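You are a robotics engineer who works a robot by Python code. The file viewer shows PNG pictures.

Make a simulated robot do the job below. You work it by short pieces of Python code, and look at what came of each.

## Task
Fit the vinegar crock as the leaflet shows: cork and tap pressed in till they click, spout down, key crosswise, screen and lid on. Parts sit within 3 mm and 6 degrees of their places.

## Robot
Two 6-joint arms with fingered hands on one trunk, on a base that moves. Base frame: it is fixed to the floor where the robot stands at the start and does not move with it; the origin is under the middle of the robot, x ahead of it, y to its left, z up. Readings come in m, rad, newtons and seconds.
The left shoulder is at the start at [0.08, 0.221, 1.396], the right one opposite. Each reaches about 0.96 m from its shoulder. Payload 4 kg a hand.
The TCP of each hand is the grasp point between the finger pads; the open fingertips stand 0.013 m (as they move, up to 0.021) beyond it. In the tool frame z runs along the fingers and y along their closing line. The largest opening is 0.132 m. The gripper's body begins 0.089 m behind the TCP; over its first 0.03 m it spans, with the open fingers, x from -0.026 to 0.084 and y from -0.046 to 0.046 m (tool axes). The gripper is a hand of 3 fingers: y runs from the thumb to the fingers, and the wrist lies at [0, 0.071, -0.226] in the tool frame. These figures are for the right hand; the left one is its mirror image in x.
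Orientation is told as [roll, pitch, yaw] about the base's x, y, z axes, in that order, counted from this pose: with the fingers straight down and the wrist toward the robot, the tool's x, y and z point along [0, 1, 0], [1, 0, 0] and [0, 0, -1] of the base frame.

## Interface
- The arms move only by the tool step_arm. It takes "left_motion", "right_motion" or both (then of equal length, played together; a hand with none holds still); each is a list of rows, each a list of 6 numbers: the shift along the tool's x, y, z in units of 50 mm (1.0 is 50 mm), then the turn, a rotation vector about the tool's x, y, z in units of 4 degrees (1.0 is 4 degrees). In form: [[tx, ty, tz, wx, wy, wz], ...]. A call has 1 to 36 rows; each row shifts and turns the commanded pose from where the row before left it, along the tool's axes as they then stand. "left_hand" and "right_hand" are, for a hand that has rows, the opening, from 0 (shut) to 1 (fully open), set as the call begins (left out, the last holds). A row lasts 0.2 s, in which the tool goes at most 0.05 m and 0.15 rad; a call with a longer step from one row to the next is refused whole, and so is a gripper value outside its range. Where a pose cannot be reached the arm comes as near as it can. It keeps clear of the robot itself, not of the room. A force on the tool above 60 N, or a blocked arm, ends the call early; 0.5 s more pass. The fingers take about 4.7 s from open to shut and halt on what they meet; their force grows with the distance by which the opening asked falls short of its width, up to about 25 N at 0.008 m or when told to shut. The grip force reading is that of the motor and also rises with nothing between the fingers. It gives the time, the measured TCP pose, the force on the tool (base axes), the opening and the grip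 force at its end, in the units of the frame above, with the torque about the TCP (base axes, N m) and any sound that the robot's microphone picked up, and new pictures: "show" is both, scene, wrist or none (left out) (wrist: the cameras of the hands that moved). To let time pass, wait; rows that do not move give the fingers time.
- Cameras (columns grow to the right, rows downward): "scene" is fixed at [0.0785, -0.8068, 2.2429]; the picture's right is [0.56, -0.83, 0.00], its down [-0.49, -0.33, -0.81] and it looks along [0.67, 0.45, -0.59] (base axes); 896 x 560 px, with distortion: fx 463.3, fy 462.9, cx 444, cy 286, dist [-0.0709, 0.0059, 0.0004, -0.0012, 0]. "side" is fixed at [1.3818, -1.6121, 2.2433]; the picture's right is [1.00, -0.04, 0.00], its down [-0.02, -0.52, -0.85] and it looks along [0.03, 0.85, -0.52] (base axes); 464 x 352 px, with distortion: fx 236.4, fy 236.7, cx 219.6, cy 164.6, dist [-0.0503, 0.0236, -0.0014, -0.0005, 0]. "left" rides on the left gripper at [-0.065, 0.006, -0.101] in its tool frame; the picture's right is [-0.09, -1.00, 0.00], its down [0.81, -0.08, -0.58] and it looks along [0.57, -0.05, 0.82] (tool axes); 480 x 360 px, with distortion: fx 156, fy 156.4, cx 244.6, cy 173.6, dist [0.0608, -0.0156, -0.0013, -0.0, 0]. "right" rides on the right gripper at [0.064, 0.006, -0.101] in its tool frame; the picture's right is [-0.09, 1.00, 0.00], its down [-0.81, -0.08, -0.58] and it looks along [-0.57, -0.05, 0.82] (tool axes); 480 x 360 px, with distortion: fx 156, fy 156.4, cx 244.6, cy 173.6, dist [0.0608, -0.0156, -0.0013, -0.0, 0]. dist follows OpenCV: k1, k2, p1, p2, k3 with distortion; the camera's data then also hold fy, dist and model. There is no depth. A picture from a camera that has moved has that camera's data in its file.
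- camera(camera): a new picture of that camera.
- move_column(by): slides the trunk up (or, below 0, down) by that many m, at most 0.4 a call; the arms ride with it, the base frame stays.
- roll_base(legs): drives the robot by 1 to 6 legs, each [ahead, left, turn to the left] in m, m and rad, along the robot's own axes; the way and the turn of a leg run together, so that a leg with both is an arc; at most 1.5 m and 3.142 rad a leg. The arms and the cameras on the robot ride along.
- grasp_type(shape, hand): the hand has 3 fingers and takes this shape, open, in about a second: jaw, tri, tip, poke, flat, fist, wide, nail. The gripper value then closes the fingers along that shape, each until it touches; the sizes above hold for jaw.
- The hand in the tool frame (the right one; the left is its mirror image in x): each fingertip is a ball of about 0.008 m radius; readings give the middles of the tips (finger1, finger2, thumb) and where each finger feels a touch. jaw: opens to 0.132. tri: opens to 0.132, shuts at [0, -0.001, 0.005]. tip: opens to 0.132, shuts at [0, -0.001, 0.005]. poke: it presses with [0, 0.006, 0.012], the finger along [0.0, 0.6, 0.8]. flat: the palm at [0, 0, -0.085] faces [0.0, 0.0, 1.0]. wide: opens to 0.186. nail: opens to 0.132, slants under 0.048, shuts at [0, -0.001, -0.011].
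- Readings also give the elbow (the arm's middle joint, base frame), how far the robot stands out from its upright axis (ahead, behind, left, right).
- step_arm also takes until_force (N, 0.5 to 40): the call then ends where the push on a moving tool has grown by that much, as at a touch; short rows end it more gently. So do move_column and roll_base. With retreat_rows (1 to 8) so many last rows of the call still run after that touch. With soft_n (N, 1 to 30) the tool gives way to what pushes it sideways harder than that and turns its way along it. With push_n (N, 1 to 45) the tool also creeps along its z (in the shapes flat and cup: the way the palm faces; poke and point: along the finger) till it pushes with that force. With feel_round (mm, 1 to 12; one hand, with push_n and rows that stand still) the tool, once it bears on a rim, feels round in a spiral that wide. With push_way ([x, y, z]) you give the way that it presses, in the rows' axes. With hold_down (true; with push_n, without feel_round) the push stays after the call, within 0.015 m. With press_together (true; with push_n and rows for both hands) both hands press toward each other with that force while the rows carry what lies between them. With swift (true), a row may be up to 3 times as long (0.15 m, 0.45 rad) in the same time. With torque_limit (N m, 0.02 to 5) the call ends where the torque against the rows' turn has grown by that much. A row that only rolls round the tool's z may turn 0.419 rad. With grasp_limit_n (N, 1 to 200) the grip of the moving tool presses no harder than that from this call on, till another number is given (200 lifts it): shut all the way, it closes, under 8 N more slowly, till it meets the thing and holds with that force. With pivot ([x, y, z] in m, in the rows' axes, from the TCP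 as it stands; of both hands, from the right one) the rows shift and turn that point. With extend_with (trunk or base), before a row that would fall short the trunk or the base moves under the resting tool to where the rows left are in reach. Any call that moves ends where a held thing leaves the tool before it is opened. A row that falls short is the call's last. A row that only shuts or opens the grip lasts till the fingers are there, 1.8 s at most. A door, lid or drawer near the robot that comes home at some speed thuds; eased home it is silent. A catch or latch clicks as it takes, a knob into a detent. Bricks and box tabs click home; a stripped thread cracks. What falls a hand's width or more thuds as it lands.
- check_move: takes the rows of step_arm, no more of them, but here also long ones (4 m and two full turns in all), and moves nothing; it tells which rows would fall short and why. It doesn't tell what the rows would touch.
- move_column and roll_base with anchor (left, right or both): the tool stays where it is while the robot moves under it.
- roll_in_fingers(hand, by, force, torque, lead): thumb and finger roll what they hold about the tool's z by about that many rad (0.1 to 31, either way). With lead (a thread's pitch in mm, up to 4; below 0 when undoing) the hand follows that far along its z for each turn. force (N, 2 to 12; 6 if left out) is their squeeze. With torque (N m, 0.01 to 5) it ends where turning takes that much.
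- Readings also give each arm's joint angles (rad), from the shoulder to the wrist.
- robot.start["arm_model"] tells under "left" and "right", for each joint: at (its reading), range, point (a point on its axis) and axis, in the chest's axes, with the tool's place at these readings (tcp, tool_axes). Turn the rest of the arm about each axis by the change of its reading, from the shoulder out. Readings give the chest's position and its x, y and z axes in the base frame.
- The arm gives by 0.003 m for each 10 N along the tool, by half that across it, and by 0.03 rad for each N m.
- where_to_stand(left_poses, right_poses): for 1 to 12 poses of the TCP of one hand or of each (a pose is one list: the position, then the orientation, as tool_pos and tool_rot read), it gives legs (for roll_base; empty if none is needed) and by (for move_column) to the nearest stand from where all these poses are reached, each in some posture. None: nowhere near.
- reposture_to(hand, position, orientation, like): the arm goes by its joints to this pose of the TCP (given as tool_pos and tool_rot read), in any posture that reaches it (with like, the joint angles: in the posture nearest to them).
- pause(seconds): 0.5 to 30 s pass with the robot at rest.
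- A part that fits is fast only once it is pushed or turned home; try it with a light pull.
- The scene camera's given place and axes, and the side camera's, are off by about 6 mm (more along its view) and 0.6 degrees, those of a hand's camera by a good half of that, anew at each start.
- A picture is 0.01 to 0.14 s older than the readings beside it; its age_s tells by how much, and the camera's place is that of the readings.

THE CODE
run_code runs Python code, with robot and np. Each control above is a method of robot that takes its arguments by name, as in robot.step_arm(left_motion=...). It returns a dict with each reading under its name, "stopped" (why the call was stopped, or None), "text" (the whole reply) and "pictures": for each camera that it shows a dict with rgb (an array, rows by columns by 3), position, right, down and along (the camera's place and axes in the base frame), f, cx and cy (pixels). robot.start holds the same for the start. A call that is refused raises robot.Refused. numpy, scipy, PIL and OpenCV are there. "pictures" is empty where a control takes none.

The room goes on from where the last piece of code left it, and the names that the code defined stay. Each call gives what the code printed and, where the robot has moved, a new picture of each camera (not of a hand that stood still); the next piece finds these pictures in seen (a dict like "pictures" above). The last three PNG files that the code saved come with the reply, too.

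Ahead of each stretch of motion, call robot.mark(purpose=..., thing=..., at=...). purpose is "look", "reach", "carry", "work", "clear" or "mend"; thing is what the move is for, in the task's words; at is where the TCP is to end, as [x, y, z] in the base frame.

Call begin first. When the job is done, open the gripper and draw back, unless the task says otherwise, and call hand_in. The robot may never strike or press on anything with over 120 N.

Request:
begin()

```text
The code runs in /workdir/runs/start0.
time_s: 0.0
left_tool_pos: [0.5735, 0.402, 0.837]
left_tool_rot: [0.186, -0.467, -0.044]
left_ft_force: [-0.4, -0.6, 1.0]
left_ft_torque: [-0.02, 0.0, -0.01]
left_gripper_width: 0.132
left_finger_force: 0.0
left_shape: jaw
left_fingertips: [[-0.0129, 0.074, 0.0048], [0.0118, 0.0745, 0.0058], [-0.0012, -0.075, 0.0039]]
left_joint angles: [0.3, 0.253, 0.0, 1.506, -0.229, -1.927, -0.304]
left_elbow: [0.2066, 0.259, 1.04]
right_tool_pos: [0.2415, -0.2383, 1.4498]
right_tool_rot: [-0.001, 0.001, 0.0]
right_ft_force: [-1.0, 0.1, 0.3]
right_ft_torque: [-0.01, -0.03, -0.02]
right_gripper_width: 0.1319
right_finger_force: 0.1
right_shape: jaw
right_fingertips: [[0.0116, 0.0741, 0.004], [-0.0118, 0.0746, 0.0049], [0.0, -0.0756, 0.004]]
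right_joint angles: [0.082, 1.389, 0.0, 2.304, 0.056, 1.895, -0.045]
right_elbow: [0.4556, -0.2532, 1.3646]
trunk travel left (down, up): [-0.648, 0.192]
robot x, y, heading: [-0.0025, -0.0019, 0.001]
stands out: [0.654, 0.29, 0.424, 0.304]
chest position: [0.0036, -0.0004, 1.3952]
chest axes: [[1.0, 0.0, -0.0028], [0.0, 1.0, -0.0002], [0.0028, 0.0002, 1.0]]
at 0 s; pictures: scene, right, left, side
```

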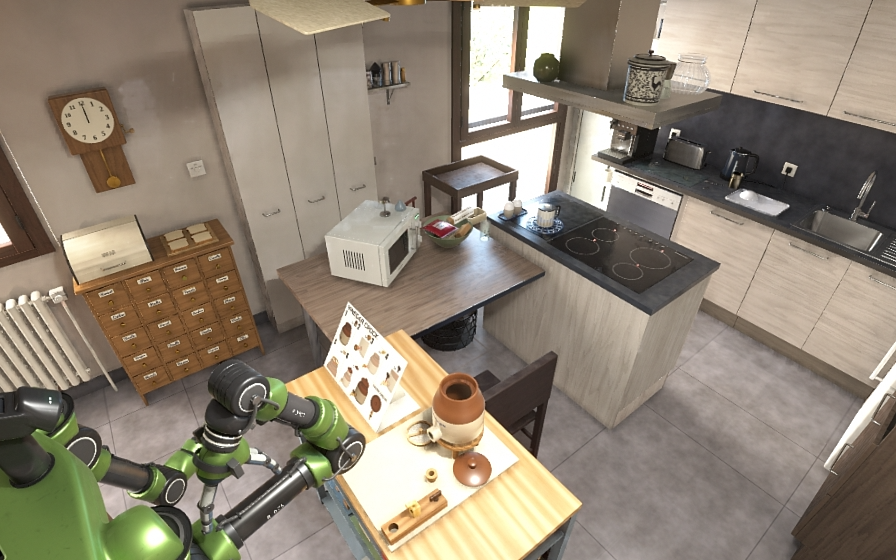

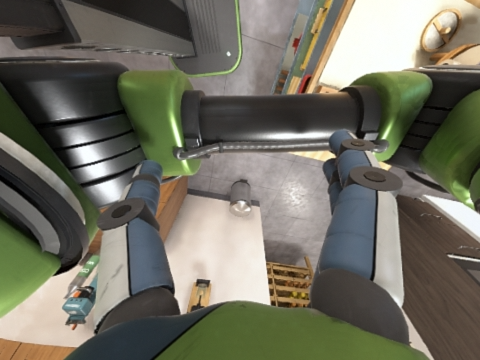

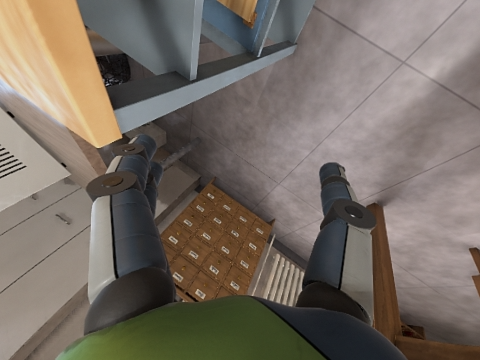

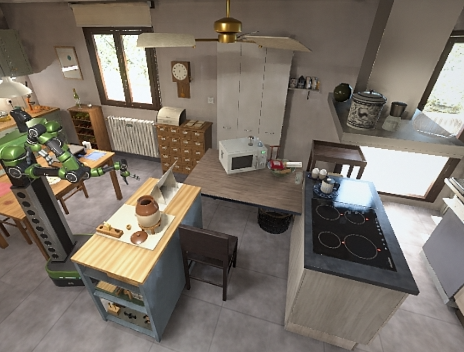

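```python
from PIL import Image
import cv2, os
print(os.getcwd())
print(robot.start.keys())
P=robot.start['pictures']
for k,v in P.items():
    print(k,{a:(b if a!='rgb' else b.shape) for a,b in v.items()})
def crop(p,box,s,name):
    im=Image.fromarray(p['rgb'] if isinstance(p,dict) else p).crop(box)
    im=im.resize((int(im.width*s),int(im.height*s)),Image.LANCZOS); im.save(name)
crop(P['scene'],(310,290,430,440),7,'a.png')
crop(P['scene'],(360,360,540,560),5,'b.png')
crop(P['side'],(80,150,220,270),7,'c.png')
print(robot.start['arm_model'])
```

```text
/workdir/runs/start0
dict_keys(['stopped', 'text', 'time_s', 'left_tool_pos', 'left_tool_rot', 'left_ft_force', 'left_ft_torque', 'left_gripper_width', 'left_finger_force', 'left_shape', 'left_fingertips', 'left_joint angles', 'left_elbow', 'right_tool_pos', 'right_tool_rot', 'right_ft_force', 'right_ft_torque', 'right_gripper_width', 'right_finger_force', 'right_shape', 'right_fingertips', 'right_joint angles', 'right_elbow', 'trunk travel left (down, up)', 'robot x, y, heading', 'stands out', 'chest position', 'chest axes', 'pictures', 'arm_model'])
scene {'position': array([ 0.0785, -0.8068,  2.2429]), 'right': array([ 0.557 , -0.8305,  0.    ]), 'down': array([-0.4885, -0.3276, -0.8087]), 'along': array([ 0.6717,  0.4504, -0.5882]), 'f': 463.3, 'cx': 444.0, 'cy': 286.0, 'fy': 462.9, 'dist': array([-0.0709,  0.0059,  0.0004, -0.0012,  0.    ]), 'model': 'radial', 'age_s': 0.104, 'rgb': (560, 896, 3)}
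right {'position': array([ 0.2478, -0.1756,  1.5518]), 'right': array([ 0.9956, -0.0942, -0.0021]), 'down': array([-0.0759, -0.8144,  0.5753]), 'along': array([-0.0559, -0.5725, -0.818 ]), 'f': 156.0, 'cx': 244.6, 'cy': 173.6, 'fy': 156.4, 'dist': array([ 0.0608, -0.0156, -0.0013, -0.    ,  0.    ]), 'model': 'radial', 'age_s': 0.105, 'rgb': (360, 480, 3)}
left {'position': array([0.5362, 0.321 , 0.9182]), 'right': array([-0.8844, -0.0525, -0.4638]), 'down': array([-0.3592,  0.7111,  0.6044]), 'along': array([ 0.298 ,  0.7011, -0.6478]), 'f': 156.0, 'cx': 244.6, 'cy': 173.6, 'fy': 156.4, 'dist': array([ 0.0608, -0.0156, -0.0013, -0.    ,  0.    ]), 'model': 'radial', 'age_s': 0.09, 'rgb': (360, 480, 3)}
side {'position': array([ 1.3818, -1.6121,  2.2433]), 'right': array([ 0.9993, -0.0361,  0.    ]), 'down': array([-0.0188, -0.5212, -0.8532]), 'along': array([ 0.0308,  0.8527, -0.5215]), 'f': 236.4, 'cx': 219.6, 'cy': 164.6, 'fy': 236.7, 'dist': array([-0.0503,  0.0236, -0.0014, -0.0005,  0.    ]), 'model': 'radial', 'age_s': 0.12, 'rgb': (352, 464, 3)}
{'left': {'at': [0.30002, 0.25255, 0.0, 1.50639, -0.22794, -1.92615, -0.30334], 'range': [[-1.8675, 1.8675], [-1.15192, 2.16421], [0.0, 0.0], [0.03491, 2.56563], [-2.86234, 2.86234], [-2.00713, 2.00713], [-3.00197, 3.00197]], 'point': [[0.0759, 0.2205, 0.104], [0.0762, 0.2205, 0.0004], [0.1033, 0.2289, -0.1085], [0.2018, 0.2592, -0.3529], [0.3113, 0.2931, -0.3693], [0.5294, 0.3606, -0.3252], [0.5138, 0.3712, -0.3926]], 'axis': [[-0.0028, -0.0002, 1.0], [0.2956, -0.9553, 0.0006], [0.0, 0.0, 0.0], [0.2956, -0.9553, 0.0006], [-0.9379, -0.2903, -0.1897], [0.329, -0.9181, -0.2212], [0.2232, -0.152, 0.9628]], 'slides': [False, False, False, False, False, False, False], 'tcp': [0.5692, 0.4006, -0.5548], 'tool_axes': [[-0.0399, 0.9855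, 0.1649], [0.8896, -0.0401, 0.455], [0.455, 0.1648, -0.8751]]}, 'right': {'at': [0.08255, 1.38876, 0.0, 2.30366, 0.05585, 1.89543, -0.04555], 'range': [[-1.8675, 1.8675], [-1.15192, 2.16421], [0.0, 0.0], [0.03491, 2.56563], [-2.86234, 2.86234], [-2.00713, 2.00713], [-3.00197, 3.00197]], 'point': [[0.0759, -0.2212, 0.1039], [0.0762, -0.2211, 0.0003], [0.1865, -0.2302, -0.0198], [0.4506, -0.2521, -0.0292], [0.4254, -0.2501, 0.0838], [0.3036, -0.2401, 0.2816], [0.2588, -0.2401, 0.2278]], 'axis': [[0.0028, 0.0002, -1.0], [-0.0824, -0.9966, -0.0004], [0.0, 0.0, 0.0], [-0.0824, -0.9966, -0.0004], [-0.524, 0.0429, 0.8506], [-0.035, -0.999, 0.0289], [-0.6394, 0.0001, -0.7689]], 'slides': [False, False, False, False, False, False, False], 'tcp': [0.2339, -0.24, 0.0557], 'tool_axes': [[-0.0001, 1.0, 0.0002], [1.0, 0.0001, 0.0045], [0.0045, 0.0002, -1.0]]}}
at 0 s; pictures: a.png, b.png, c.png
```

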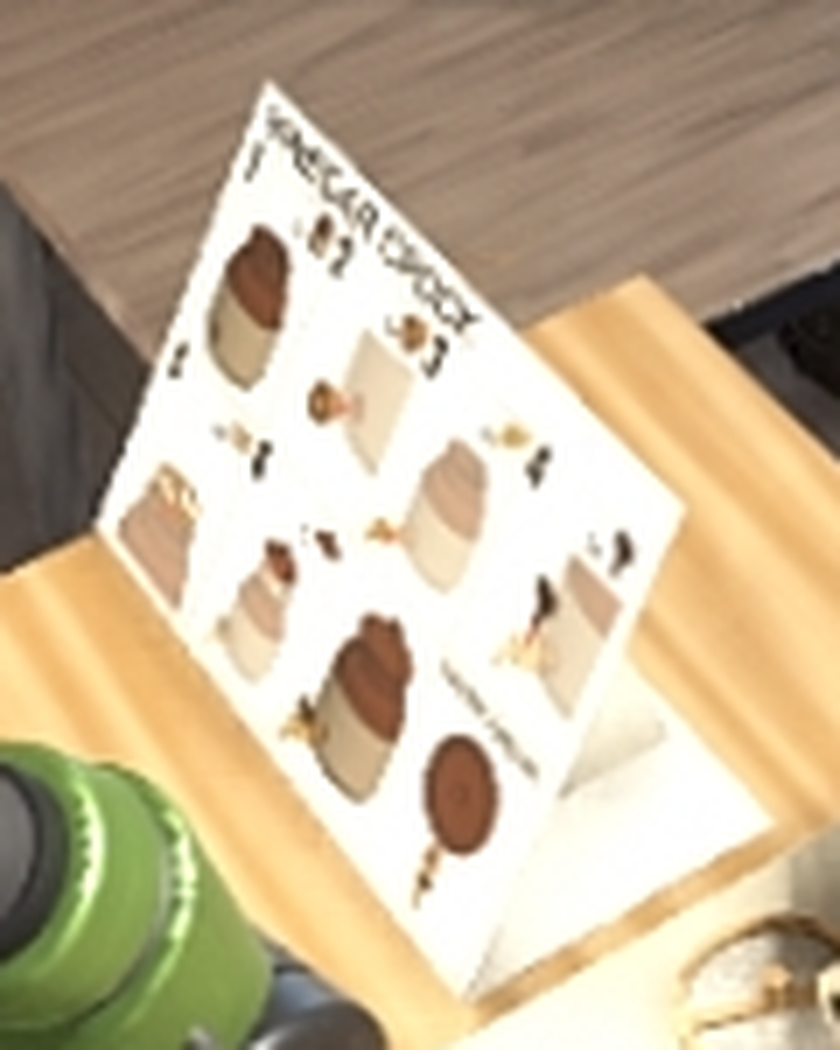

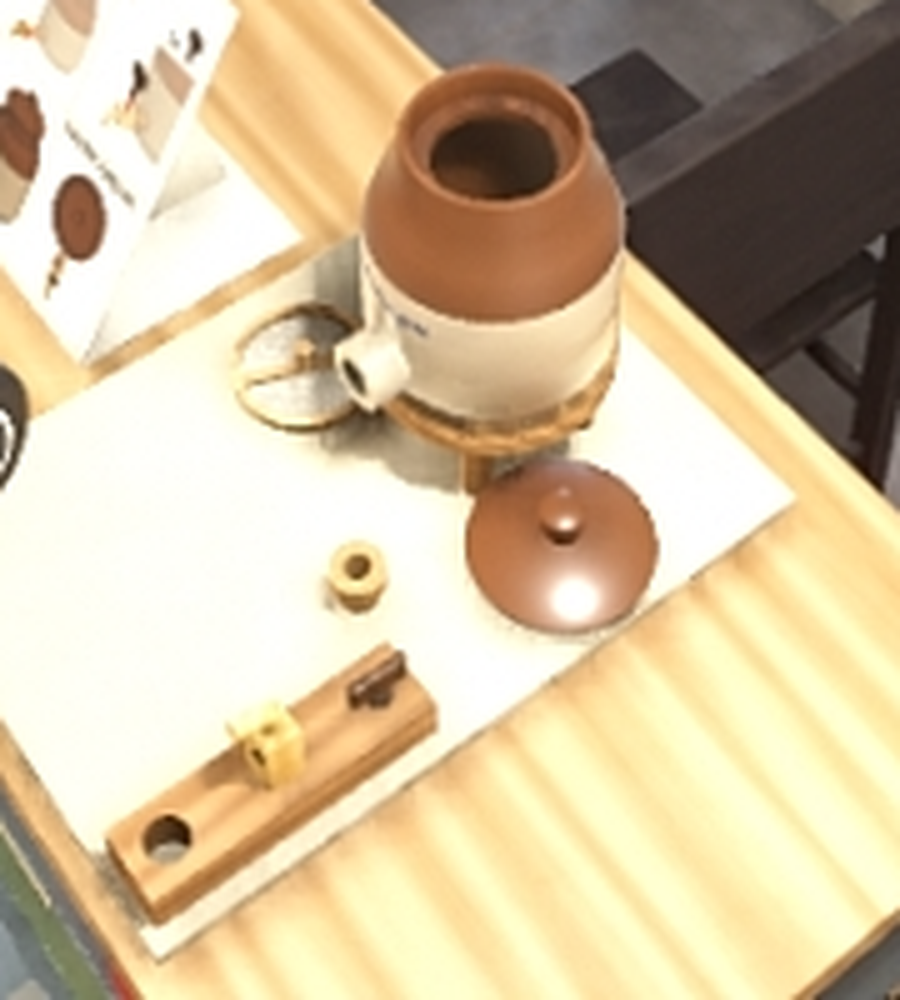

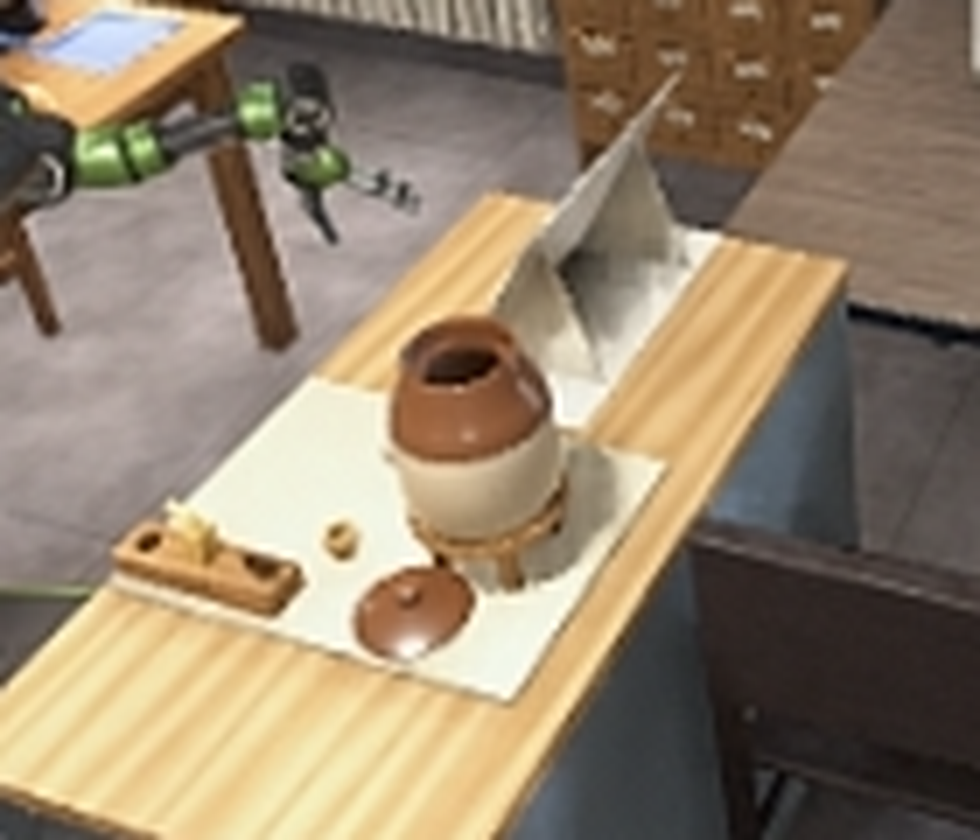

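```python
from scipy.spatial.transform import Rotation as Rot
def K(p): return np.array([[p['f'],0,p['cx']],[0,p.get('fy',p['f']),p['cy']],[0,0,1.]])
def Rc(p): return np.array([p['right'],p['down'],p['along']],float)
def ray(p,uv):
    n=cv2.undistortPointsIter(np.array([[uv]],float),K(p),np.array(p['dist'],float),None,None,(3,100,1e-9))[0,0]
    d=Rc(p).T@np.array([n[0],n[1],1.]); return np.array(p['position'],float),d/np.linalg.norm(d)
def proj(p,X):
    X=np.atleast_2d(np.array(X,float)); c=(X-p['position'])@Rc(p).T
    return cv2.projectPoints(c,np.zeros(3),np.zeros(3),K(p),np.array(p['dist'],float))[0][:,0]
def onz(p,uv,z):
    o,d=ray(p,uv); return o+d*(z-o[2])/d[2]
def tri(*obs):
    A=np.zeros((3,3));b=np.zeros(3);rs=[]
    for p,uv in obs:
        o,d=ray(p,uv);M=np.eye(3)-np.outer(d,d);A+=M;b+=M@o;rs.append((o,M))
    X=np.linalg.solve(A,b); return X,[float(np.linalg.norm(M@(X-o))) for o,M in rs]
def avg(cam,n=8):
    L=[]
    for i in range(n):
        r=robot.camera(camera=cam); p=r['pictures'][cam]; L.append(p['rgb'].astype(float))
    p=dict(p); p['rgb']=np.clip(np.mean(L,0)+.5,0,255).astype(np.uint8); p['std']=np.std(L,0).mean(); return p
np.set_printoptions(precision=4,suppress=True)
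S0=avg('scene');D0=avg('side');print(S0['std'],D0['std'])
def b(u,v): return (360+u/5-.5,360+v/5-.5)
def c(u,v): return (80+u/7-.5,150+v/7-.5)
for n,pb,pc in [('mat far right',(795,497),(512,700)),('mat near right',(160,962),(108,585)),('lid knob',(562,505),(411,592)),('cork top',(357,567),(339,532)),('crock top',(494,130),(462,350)),('hole',(167,837),(149,543)),('key',(378,678),(261,565))]:
    print(n,tri((S0,b(*pb)),(D0,c(*pc))))
crop(S0,(375,455,465,550),10,'a.png')
crop(S0,(400,365,500,490),8,'b.png')
```

```text
0.6840914856679173 0.6909269542366402
mat far right (array([ 0.9546, -0.5159,  0.8895]), [0.00155927337713018, 0.0015592733771301833])
mat near right (array([ 0.487 , -0.3545,  0.8883]), [0.002163493192337694, 0.0021634931923376808])
lid knob (array([ 0.837 , -0.4066,  0.932 ]), [0.0022457222152765335, 0.0022457222152766744])
cork top (array([ 0.7339, -0.3178,  0.9257]), [0.0011041191478683532, 0.001104119147868645])
crock top (array([ 0.9043, -0.3054,  1.1653]), [0.0011894111042640761, 0.0011894111042640044])
hole (array([ 0.532 , -0.3276,  0.925 ]), [0.0003170215274737674, 0.00031702152747343544])
key (array([ 0.6726, -0.3768,  0.9406]), [0.00036110334866011623, 0.0003611033486600905])
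at 0 s; pictures: a.png, b.png
```

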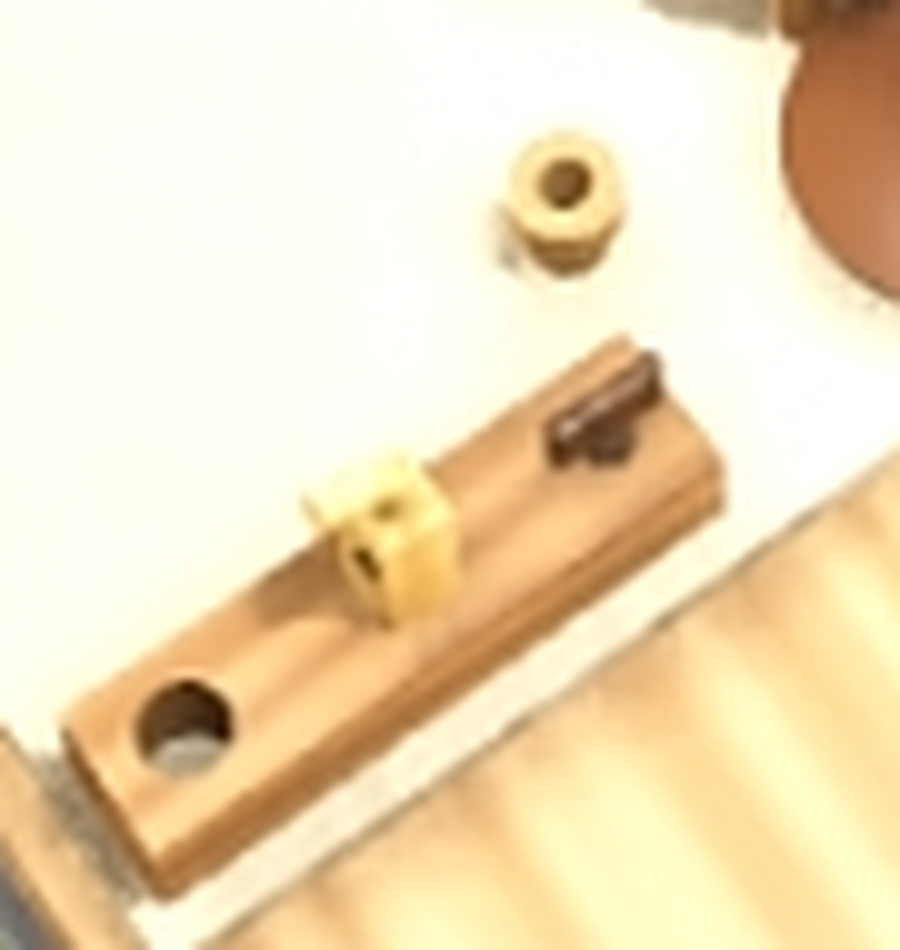

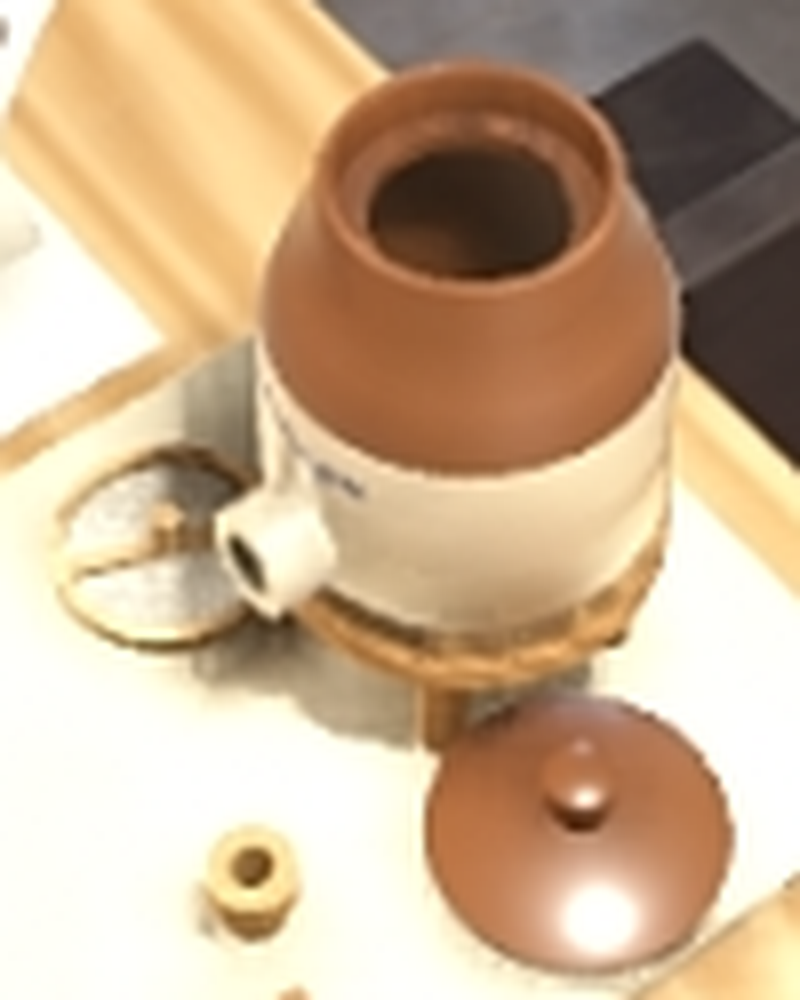

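```python
def a(u,v): return (310+u/7-.5,290+v/7-.5)
src=np.float32([a(268,80),a(686,510),a(465,1000),a(97,530)])
H=cv2.getPerspectiveTransform(src,np.float32([[0,0],[1200,0],[1200,850],[0,850]]))
Image.fromarray(cv2.warpPerspective(S0['rgb'],H,(1200,850),flags=cv2.INTER_LANCZOS4)).save('a.png')
def ortho(p,z,x0,x1,y0,y1,res,name=None,grid=.05):
    xs=np.arange(x1,x0,-res);ys=np.arange(y1,y0,-res)
    X,Y=np.meshgrid(xs,ys,indexing='ij');pts=np.c_[X.ravel(),Y.ravel(),np.full(X.size,z)]
    uv=proj(p,pts).reshape(X.shape+(2,)).astype(np.float32)
    im=cv2.remap(p['rgb'],uv[...,0],uv[...,1],cv2.INTER_CUBIC)
    if grid:
        for x in np.arange(np.ceil(x0/grid)*grid,x1,grid):
            r=int(round((x1-x)/res));cv2.line(im,(0,r),(12,r),(0,0,255),1);cv2.putText(im,'%.2f'%x,(14,r+4),0,.4,(0,0,255))
            for y in np.arange(np.ceil(y0/grid)*grid,y1,grid):
                cc=int(round((y1-y)/res));cv2.circle(im,(cc,r),1,(0,0,255),-1)
        for y in np.arange(np.ceil(y0/grid)*grid,y1,grid):
            cc=int(round((y1-y)/res));cv2.putText(im,'%.2f'%y,(cc-18,12),0,.4,(0,0,255))
    if name: Image.fromarray(im).save(name)
    return im
ortho(S0,.889,.35,1.15,-.85,.45,.001,'b.png')
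print([onz(S0,s,.889) for s in src[2:]])
```

```text
[array([ 0.7725, -0.0563,  0.889 ]), array([0.9007, 0.3314, 0.889 ])]
at 0 s; pictures: a.png, b.png
```

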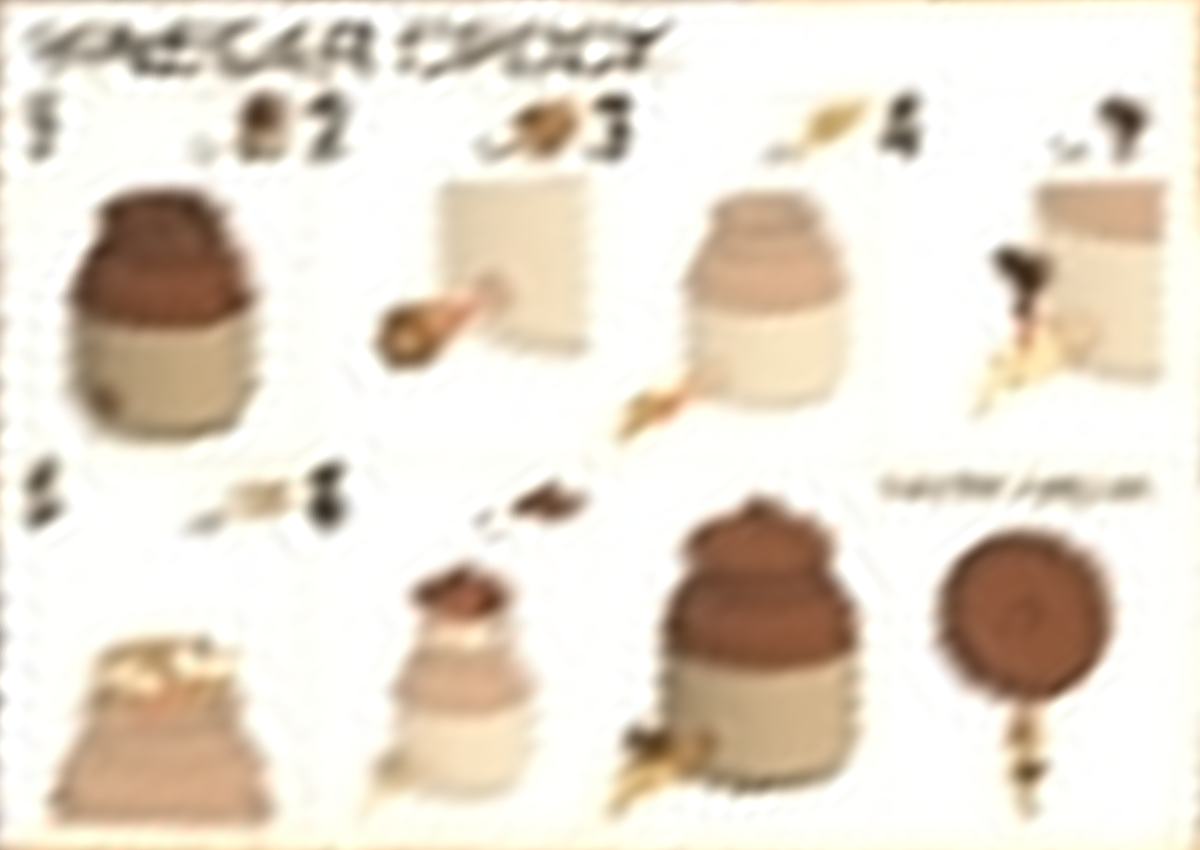

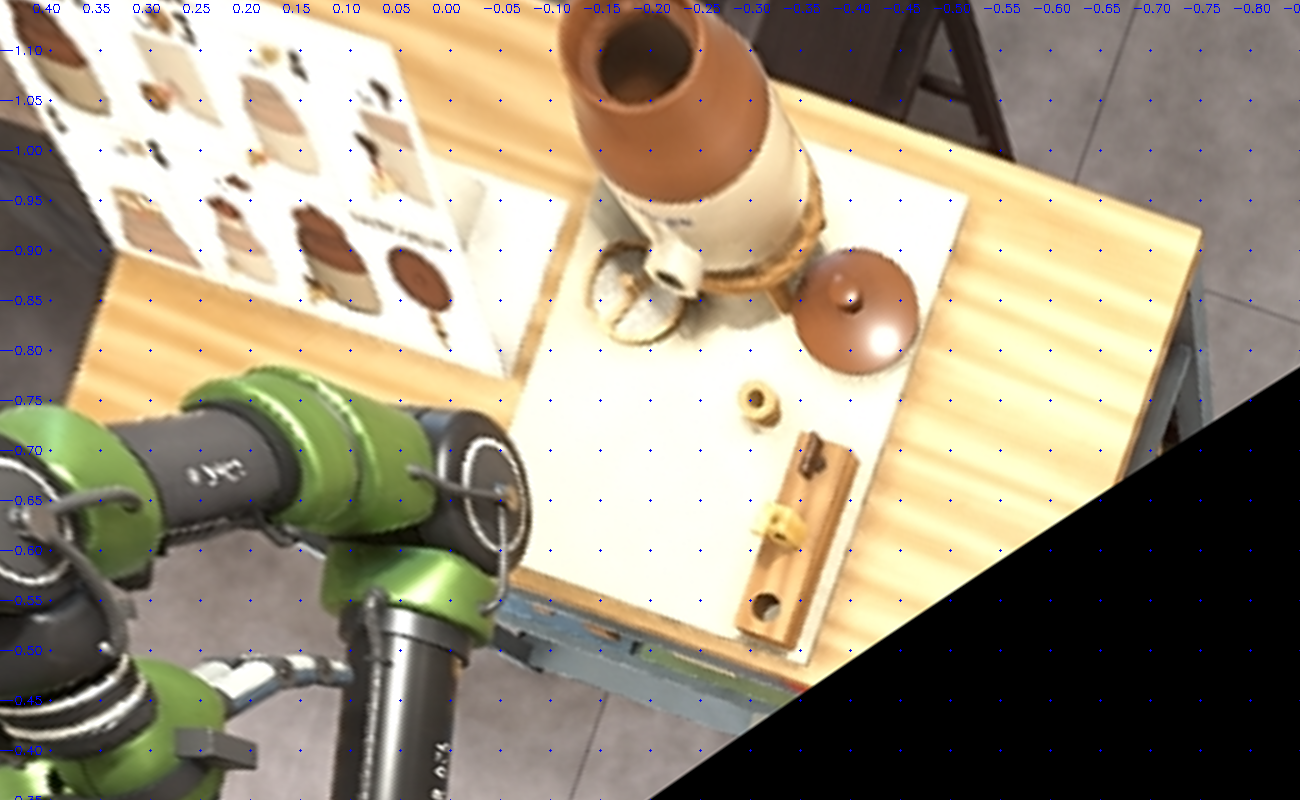

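```python
from scipy.optimize import least_squares
AM=robot.start['arm_model']
R0=np.array([[0,1,0],[1,0,0],[0,0,-1.]]).T
def rpy2R(r): return Rot.from_euler('xyz',r).as_matrix()@R0
def R2rpy(R): return Rot.from_matrix(R@R0.T).as_euler('xyz')
def fk(h,q,pts=False):
    m=AM[h];R=np.eye(3);t=np.zeros(3);PP=[]
    for i in range(7):
        ax=np.array(m['axis'][i]);p=np.array(m['point'][i]);PP.append(R@p+t)
        if np.linalg.norm(ax)<.5: continue
        Ri=cv2.Rodrigues(ax/np.linalg.norm(ax)*(q[i]-m['at'][i]))[0]
        t=t+R@(p-Ri@p);R=R@Ri
    out=(R@np.array(m['tcp'])+t,R@np.array(m['tool_axes']).T)
    return out+(np.array(PP),) if pts else out
st=robot.start
for h in('left','right'):
    p,R,PP=fk(h,st[h+'_joint angles'],True);print(p+st['chest position'],st[h+'_tool_pos']);print(R,rpy2R(st[h+'_tool_rot']));print((PP-p)@R)
    print('axis7 in tool',np.array(AM[h]['axis'][6])@R)
print(fk('right',[0]*7,True))
crop(D0,(0,100,140,300),5,'a.png')
RW=avg('right',4);crop(RW,(150,0,480,150),3.5,'b.png')
for z in (.1,.2,.3): print(onz(RW,(238,70),z),onz(RW,(240,5),z))
crop(D0,(120,185,180,250),14,'c.png')
```

```text
[0.5727 0.4004 0.8405] [0.5735, 0.402, 0.837]
[[-0.0395  0.8901  0.4541]
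 [ 0.9854 -0.0406  0.1652]
 [ 0.1655  0.454  -0.8755]] [[-0.0399  0.8921  0.4502]
 [ 0.9855 -0.0393  0.1653]
 [ 0.1651  0.4502 -0.8775]]
[[-0.0491 -0.1326 -0.8305]
 [-0.0663 -0.1794 -0.7396]
 [-0.0771 -0.205  -0.6306]
 [-0.0915 -0.2294 -0.3669]
 [-0.0652 -0.1408 -0.2972]
 [ 0.      0.0707 -0.2256]
 [-0.      0.0257 -0.172 ]]
axis7 in tool [ 0.0008  0.6419 -0.7667]
[ 0.2374 -0.2404  1.4509] [0.2415, -0.2383, 1.4498]
[[-0.0003  1.      0.0046]
 [ 1.      0.0003 -0.0003]
 [-0.0003  0.0046 -1.    ]] [[-0.     1.    -0.001]
 [ 1.     0.    -0.001]
 [-0.001 -0.001 -1.   ]]
[[ 0.0188 -0.1576 -0.0489]
 [ 0.019  -0.1578  0.0547]
 [ 0.0099 -0.0476  0.0752]
 [-0.012   0.2165  0.0858]
 [-0.01    0.1917 -0.0273]
 [-0.0001  0.0707 -0.2256]
 [-0.0001  0.0257 -0.172 ]]
axis7 in tool [ 0.0005 -0.643   0.7659]
(array([ 0.1697, -0.221 , -0.9345]), array([[-0.0002,  0.7642,  0.645 ],
       [ 1.    ,  0.0001,  0.0002],
       [ 0.0001,  0.645 , -0.7642]]), array([[ 0.0759, -0.2212,  0.1039],
       [ 0.0762, -0.2211,  0.0003],
       [ 0.0765, -0.2211, -0.1122],
       [ 0.1152, -0.2211, -0.3745],
       [ 0.0776, -0.2211, -0.484 ],
       [ 0.0782, -0.2211, -0.7165],
       [ 0.0784, -0.2211, -0.7865]]))
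[ 0.1892 -0.2274  0.1   ] [0.2416 0.0983 0.1   ]
[ 0.1933 -0.2238  0.2   ] [0.242  0.0794 0.2   ]
[ 0.1973 -0.2203  0.3   ] [0.2425 0.0606 0.3   ]
at 0 s; pictures: a.png, b.png, c.png
```

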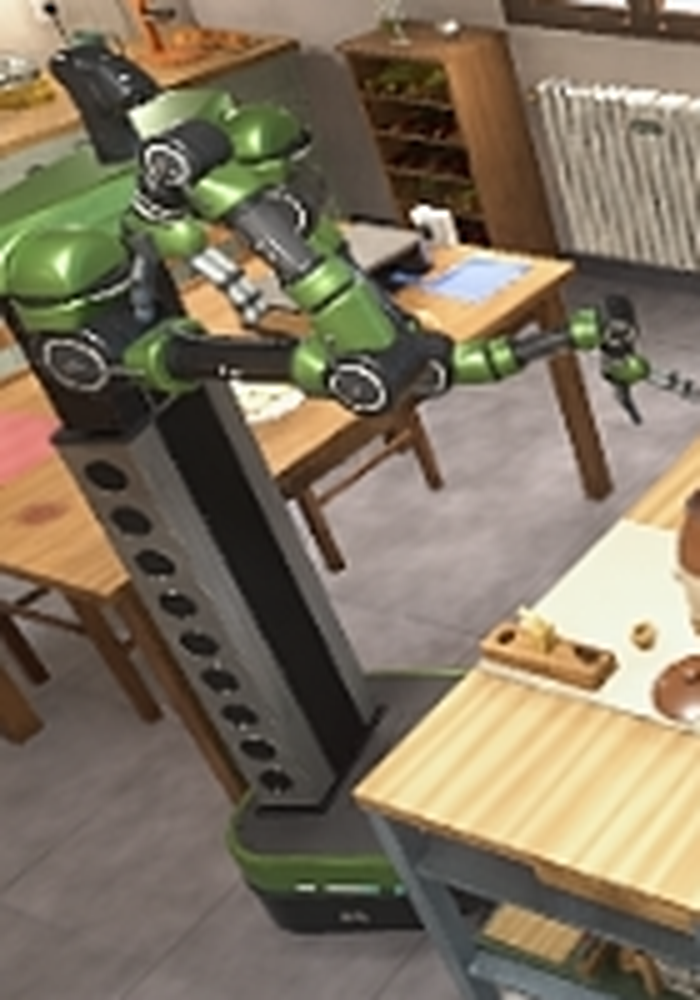

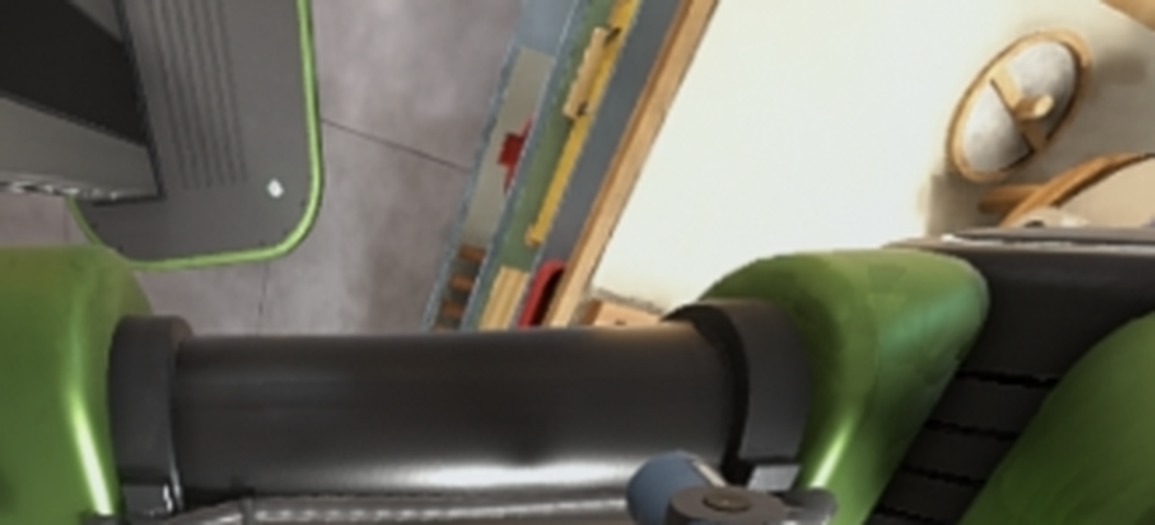

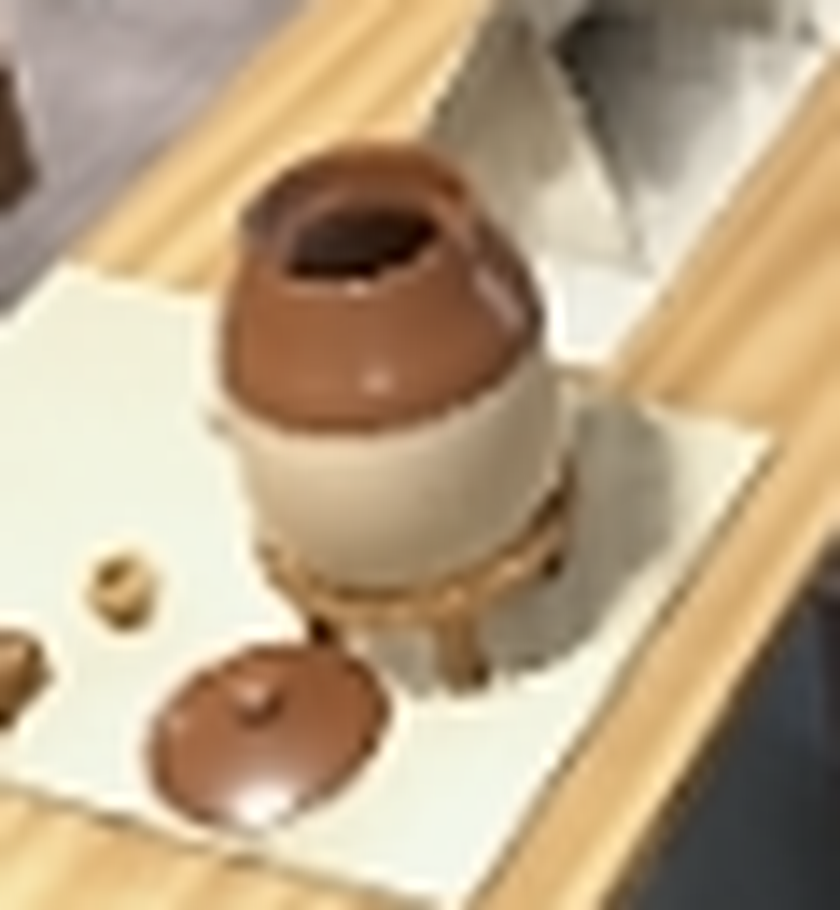

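```python
def Rz(a): return Rot.from_euler('z',a).as_matrix()
def rv(v): return cv2.Rodrigues(np.array(v,float))[0]
def lg(R): return Rot.from_matrix(R).as_rotvec()
def unit(v): v=np.array(v,float); return v/np.linalg.norm(v)
def frame(z,y):
    z=unit(z);y=np.array(y,float);y=unit(y-z*(y@z));return np.c_[np.cross(y,z),y,z]
TH=np.radians(-19.);U=Rz(TH)[:,0];V=Rz(TH)[:,1];Z=np.array([0,0,1.])
def W(u,v,z): return u*U+v*V+z*Z
def T(p): return np.array(p)@Rz(TH)
IDX=[0,1,3,4,5,6]
def ik(h,p,R,q0,ch,it=60):
    cp,cR=ch;p=cR.T@(p-cp);R=cR.T@R;q=np.array(q0,float)
    for k in range(it):
        a_,A=fk(h,q);e=np.r_[p-a_,.3*lg(R@A.T)]
        if np.linalg.norm(e)<2e-4: break
        J=np.zeros((6,6))
        for j,i in enumerate(IDX):
            d=q.copy();d[i]+=1e-4;b_,B=fk(h,d);M=B@A.T;J[:,j]=np.r_[b_-a_,.15*np.array([M[2,1]-M[1,2],M[0,2]-M[2,0],M[1,0]-M[0,1]])]/1e-4
        dq=np.linalg.solve(J.T@J+1e-4*np.eye(6),J.T@e);dq*=min(1,.4/np.abs(dq).max());q[IDX]+=dq
    return q,np.linalg.norm(e)
def margin(h,q):
    r=np.array(AM[h]['range']);return np.minimum(q-r[:,0],r[:,1]-q)[IDX].min()
def allik(h,p,R,ch):
    for s in ([0,.4,0,1.2,.3,-1,.3],[0,.4,0,1.2,1.5,-1,-1.5],[0,.4,0,1.2,-1.5,1,1.5]):
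        q,e=ik(h,p,R,s,ch)
        if e<1e-3 and q[3]>0: break
    else: return []
    w=lambda x:(x+np.pi)%(2*np.pi)-np.pi
    q=w(q);q2=q.copy();q2[4]+=np.pi;q2[5]*=-1;q2[6]+=np.pi;q2=w(q2)
    return sorted([q,q2],key=lambda q:q[5])
t30=np.radians(30)
poses=[('right','cork',W(.798,-.062,.92),frame(-Z,-V)),('right','corkin',W(.83,.006,1.0),frame(U,-V)),('right','tap',W(.682,-.137,.95),frame(-Z,-V)),('right','tapup',W(.682,-.137,1.03),frame(-Z,-V)),('right','tapin',W(.73,.006,1.0),frame(U,-V)),
('right','key',W(.759,-.137,.94),frame(-Z,-V)),('right','keyin',W(.79,.006,1.05),frame(-Z,-U)),
('right','lid',W(.924,-.112,.93),frame(-Z+.5*V,-U)),('right','lidon',W(.955,.006,1.22),frame(-Z+.5*V,-U)),
('left','key',W(.759,-.137,.94),frame(-Z,-V)),('left','keyin',W(.79,.006,1.05),frame(-Z,-U)),('left','scr',W(.861,.096,.91),frame(-Z-.3*V+.3*U,-U-V)),('left','scron',W(.955,.006,1.2),frame(-Z-.3*V+.3*U,-U-V))]
for d,e_,hz in [(.2,0,1.55),(.2,.08,1.55),(.2,0,1.4)]:
    print(d,e_,hz);ch=(W(d,e_,hz),Rz(TH))
    for h,n,p,R in poses:
        print('  ',h,n,[(np.degrees(q[IDX]).round().astype(int).tolist(),int(np.degrees(margin(h,q)))) for q in allik(h,p,R,ch)])
```

```text
0.2 0 1.55
   right cork [([-10, 25, 57, 40, -78, 93], 36), ([-10, 25, 57, -140, 78, -87], 24)]
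   right corkin [([-26, 5, 60, 149, -29, -62], 15), ([-26, 5, 60, -31, 29, 118], 54)]
   right tap [([-2, 4, 92, 40, -93, 95], 21), ([-2, 4, 92, -140, 93, -85], 21)]
   right tapup [([-2, 5, 104, 41, -103, 104], 11), ([-2, 5, 104, -139, 103, -76], 11)]
   right tapin [([-35, -9, 75, 167, -25, -78], -2), ([-35, -9, 75, -13, 25, 102], 57)]
   right key [([-2, 16, 74, 40, -89, 92], 25), ([-2, 16, 74, -140, 89, -88], 23)]
   right keyin [([-27, 19, 88, -18, -72, -153], 19), ([-27, 19, 88, 162, 72, 27], 1)]
   right lid [([-1, 40, 29, 39, -32, 164], 7), ([-1, 40, 29, -141, 32, -16], 22)]
   right lidon [([-12, 45, 69, 13, -69, -158], 14), ([-12, 45, 69, -167, 69, 22], -3)]
   left key []
   left keyin [([-26, 18, 89, -17, -72, -154], 17), ([-26, 18, 89, 163, 72, 26], 1)]
   left scr [([-13, 18, 63, -33, -46, -98], 61), ([-13, 18, 63, 147, 46, 82], 16)]
   left scron [([-20, 41, 74, -27, -79, -111], 35), ([-20, 41, 74, 153, 79, 69], 11)]
0.2 0.08 1.55
   right cork [([-1, 24, 59, 40, -84, 86], 30), ([-1, 24, 59, -140, 84, -94], 24)]
   right corkin [([-13, 0, 65, 129, -36, -45], 34), ([-13, 0, 65, -51, 36, 135], 37)]
   right tap [([9, 4, 91, 40, -100, 87], 14), ([9, 4, 91, -140, 100, -93], 14)]
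   right tapup [([9, 6, 103, 43, -110, 96], 4), ([9, 6, 103, -137, 110, -84], 4)]
   right tapin [([-19, -14, 79, 137, -32, -52], 27), ([-19, -14, 79, -43, 32, 128], 43)]
   right key [([8, 17, 73, 40, -95, 84], 19), ([8, 17, 73, -140, 95, -96], 19)]
   right keyin [([-18, 15, 95, -12, -71, -162], 10), ([-18, 15, 95, 168, 71, 18], -3)]
   right lid [([7, 42, 25, 46, -35, 152], 20), ([7, 42, 25, -134, 35, -28], 22)]
   right lidon [([-4, 43, 72, 18, -73, -164], 7), ([-4, 43, 72, -162, 73, 16], 1)]
   left key []
   left keyin [([-34, 25, 80, -22, -71, -145], 26), ([-34, 25, 80, 158, 71, 35], 6)]
   left scr [([-22, 23, 56, -39, -49, -86], 54), ([-22, 23, 56, 141, 49, 94], 22)]
   left scron [([-27, 47, 64, -32, -78, -103], 36), ([-27, 47, 64, 148, 78, 77], 15)]
0.2 0 1.4
   right cork [([-10, 25, 83, 40, -98, 109], 17), ([-10, 25, 83, -140, 98, -71], 17)]
   right corkin [([-26, -3, 95, 81, -15, 9], 51), ([-26, -3, 95, -99, 15, -171], 1)]
   right tap [([-2, 8, 112, 44, -112, 112], 3), ([-2, 8, 112, -136, 112, -68], 3)]
   right tapup [([-2, 15, 119, 48, -121, 123], -5), ([-2, 15, 119, -132, 121, -57], -5)]
   right tapin [([-35, -16, 107, 75, -6, 15], 39), ([-35, -16, 107, -105, 6, -165], 7)]
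   right key [([-2, 19, 96, 42, -108, 108], 7), ([-2, 19, 96, -138, 108, -72], 7)]
   right keyin [([-27, 28, 101, -17, -93, -159], 12), ([-27, 28, 101, 163, 93, 21], 1)]
   right lid [([-1, 32, 68, 23, -59, -174], -1), ([-1, 32, 68, -157, 59, 6], 6)]
   right lidon [([-12, 57, 73, 12, -85, -155], 17), ([-12, 57, 73, -168, 85, 25], -4)]
   left key [([-42, 47, 48, -33, -119, -59], -4), ([-42, 47, 48, 147, 119, 121], -4)]
   left keyin [([-26, 27, 103, -16, -93, -160], 11), ([-26, 27, 103, 164, 93, 20], 0)]
   left scr [([-13, 17, 90, -25, -69, -112], 46), ([-13, 17, 90, 155, 69, 68], 8)]
   left scron [([-20, 53, 79, -27, -94, -118], 20), ([-20, 53, 79, 153, 94, 62], 10)]
at 0 s; pictures: none, as the robot has not moved
```

```python
def view(p,box,s,name,draw=None,tick=10,gam=1.):
    x0,y0,x1,y1=box
    rgb=(255*(p['rgb']/255.)**gam).astype(np.uint8)
    im=np.array(Image.fromarray(rgb).crop(box).resize((int((x1-x0)*s),int((y1-y0)*s)),Image.BICUBIC))
    f=lambda uv:((np.array(uv)-[x0,y0]+.5)*s-.5)
    if tick:
        for x in range(-(-x0//tick)*tick,x1,tick):
            X=int(round(f((x,0))[0]));cv2.line(im,(X,0),(X,6),(0,0,255));cv2.putText(im,str(x),(X-12,18),0,.38,(0,0,255))
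            for y in range(-(-y0//tick)*tick,y1,tick): cv2.circle(im,(X,int(round(f((0,y))[1]))),1,(0,160,255),-1)
        for y in range(-(-y0//tick)*tick,y1,tick):
            Y=int(round(f((0,y))[1]));cv2.line(im,(0,Y),(6,Y),(0,0,255));cv2.putText(im,str(y),(8,Y+4),0,.38,(0,0,255))
    cols=[(255,0,0),(0,200,0),(0,80,255),(255,0,255),(0,200,200)]
    for i,L in enumerate(draw or []):
        uv=f(proj(p,L))
        if len(uv)==1: cv2.drawMarker(im,tuple(int(round(x)) for x in uv[0]),cols[i%5],cv2.MARKER_CROSS,10,1)
        else: cv2.polylines(im,[np.round(uv*16).astype(np.int32)],False,cols[i%5],1,cv2.LINE_AA,4)
    if name: Image.fromarray(im).save(name)
    return im
def circ(c,n,r,N=49):
    n=unit(n);a_=unit(np.cross(n,[0.3,1,.01]));b_=np.cross(n,a_);t=np.linspace(0,2*np.pi,N)
    return np.array(c)+r*(np.outer(np.cos(t),a_)+np.outer(np.sin(t),b_))
o,d=ray(S0,(430.4,434.75))
for z in (.98,1.0,1.02,1.04): print(z,T(onz(S0,(430.4,434.75),z)))
C=np.array([.9043,-.3054,0])
def model(C,zb=1.02,rb=.118):
    return [circ(C+1.165*Z,Z,.055),circ(C+1.07*Z,Z,.083),circ(C+.975*Z,Z,.09),circ(C+zb*Z-rb*U,U,.026),circ(C+zb*Z-rb*U,U,.014)]
view(S0,(400,365,500,490),8,'a.png',model(C));view(D0,(120,185,180,250),14,'b.png',model(C));view(RW,(400,0,480,80),10,'c.png',model(C));
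print('screen knob',tri((S0,(400+165/8-.5,365+518/8-.5)),(RW,(150+1043/3.5-.5,104/3.5-.5))))
```

```text
0.98 [0.8571 0.0215 0.98  ]
1.0 [0.8488 0.0095 1.    ]
1.02 [ 0.8406 -0.0026  1.02  ]
1.04 [ 0.8323 -0.0146  1.04  ]
screen knob (array([ 0.8813, -0.1666,  0.8709]), [0.0014709939128374587, 0.0014709939128375986])
at 0 s; pictures: a.png, b.png, c.png
```

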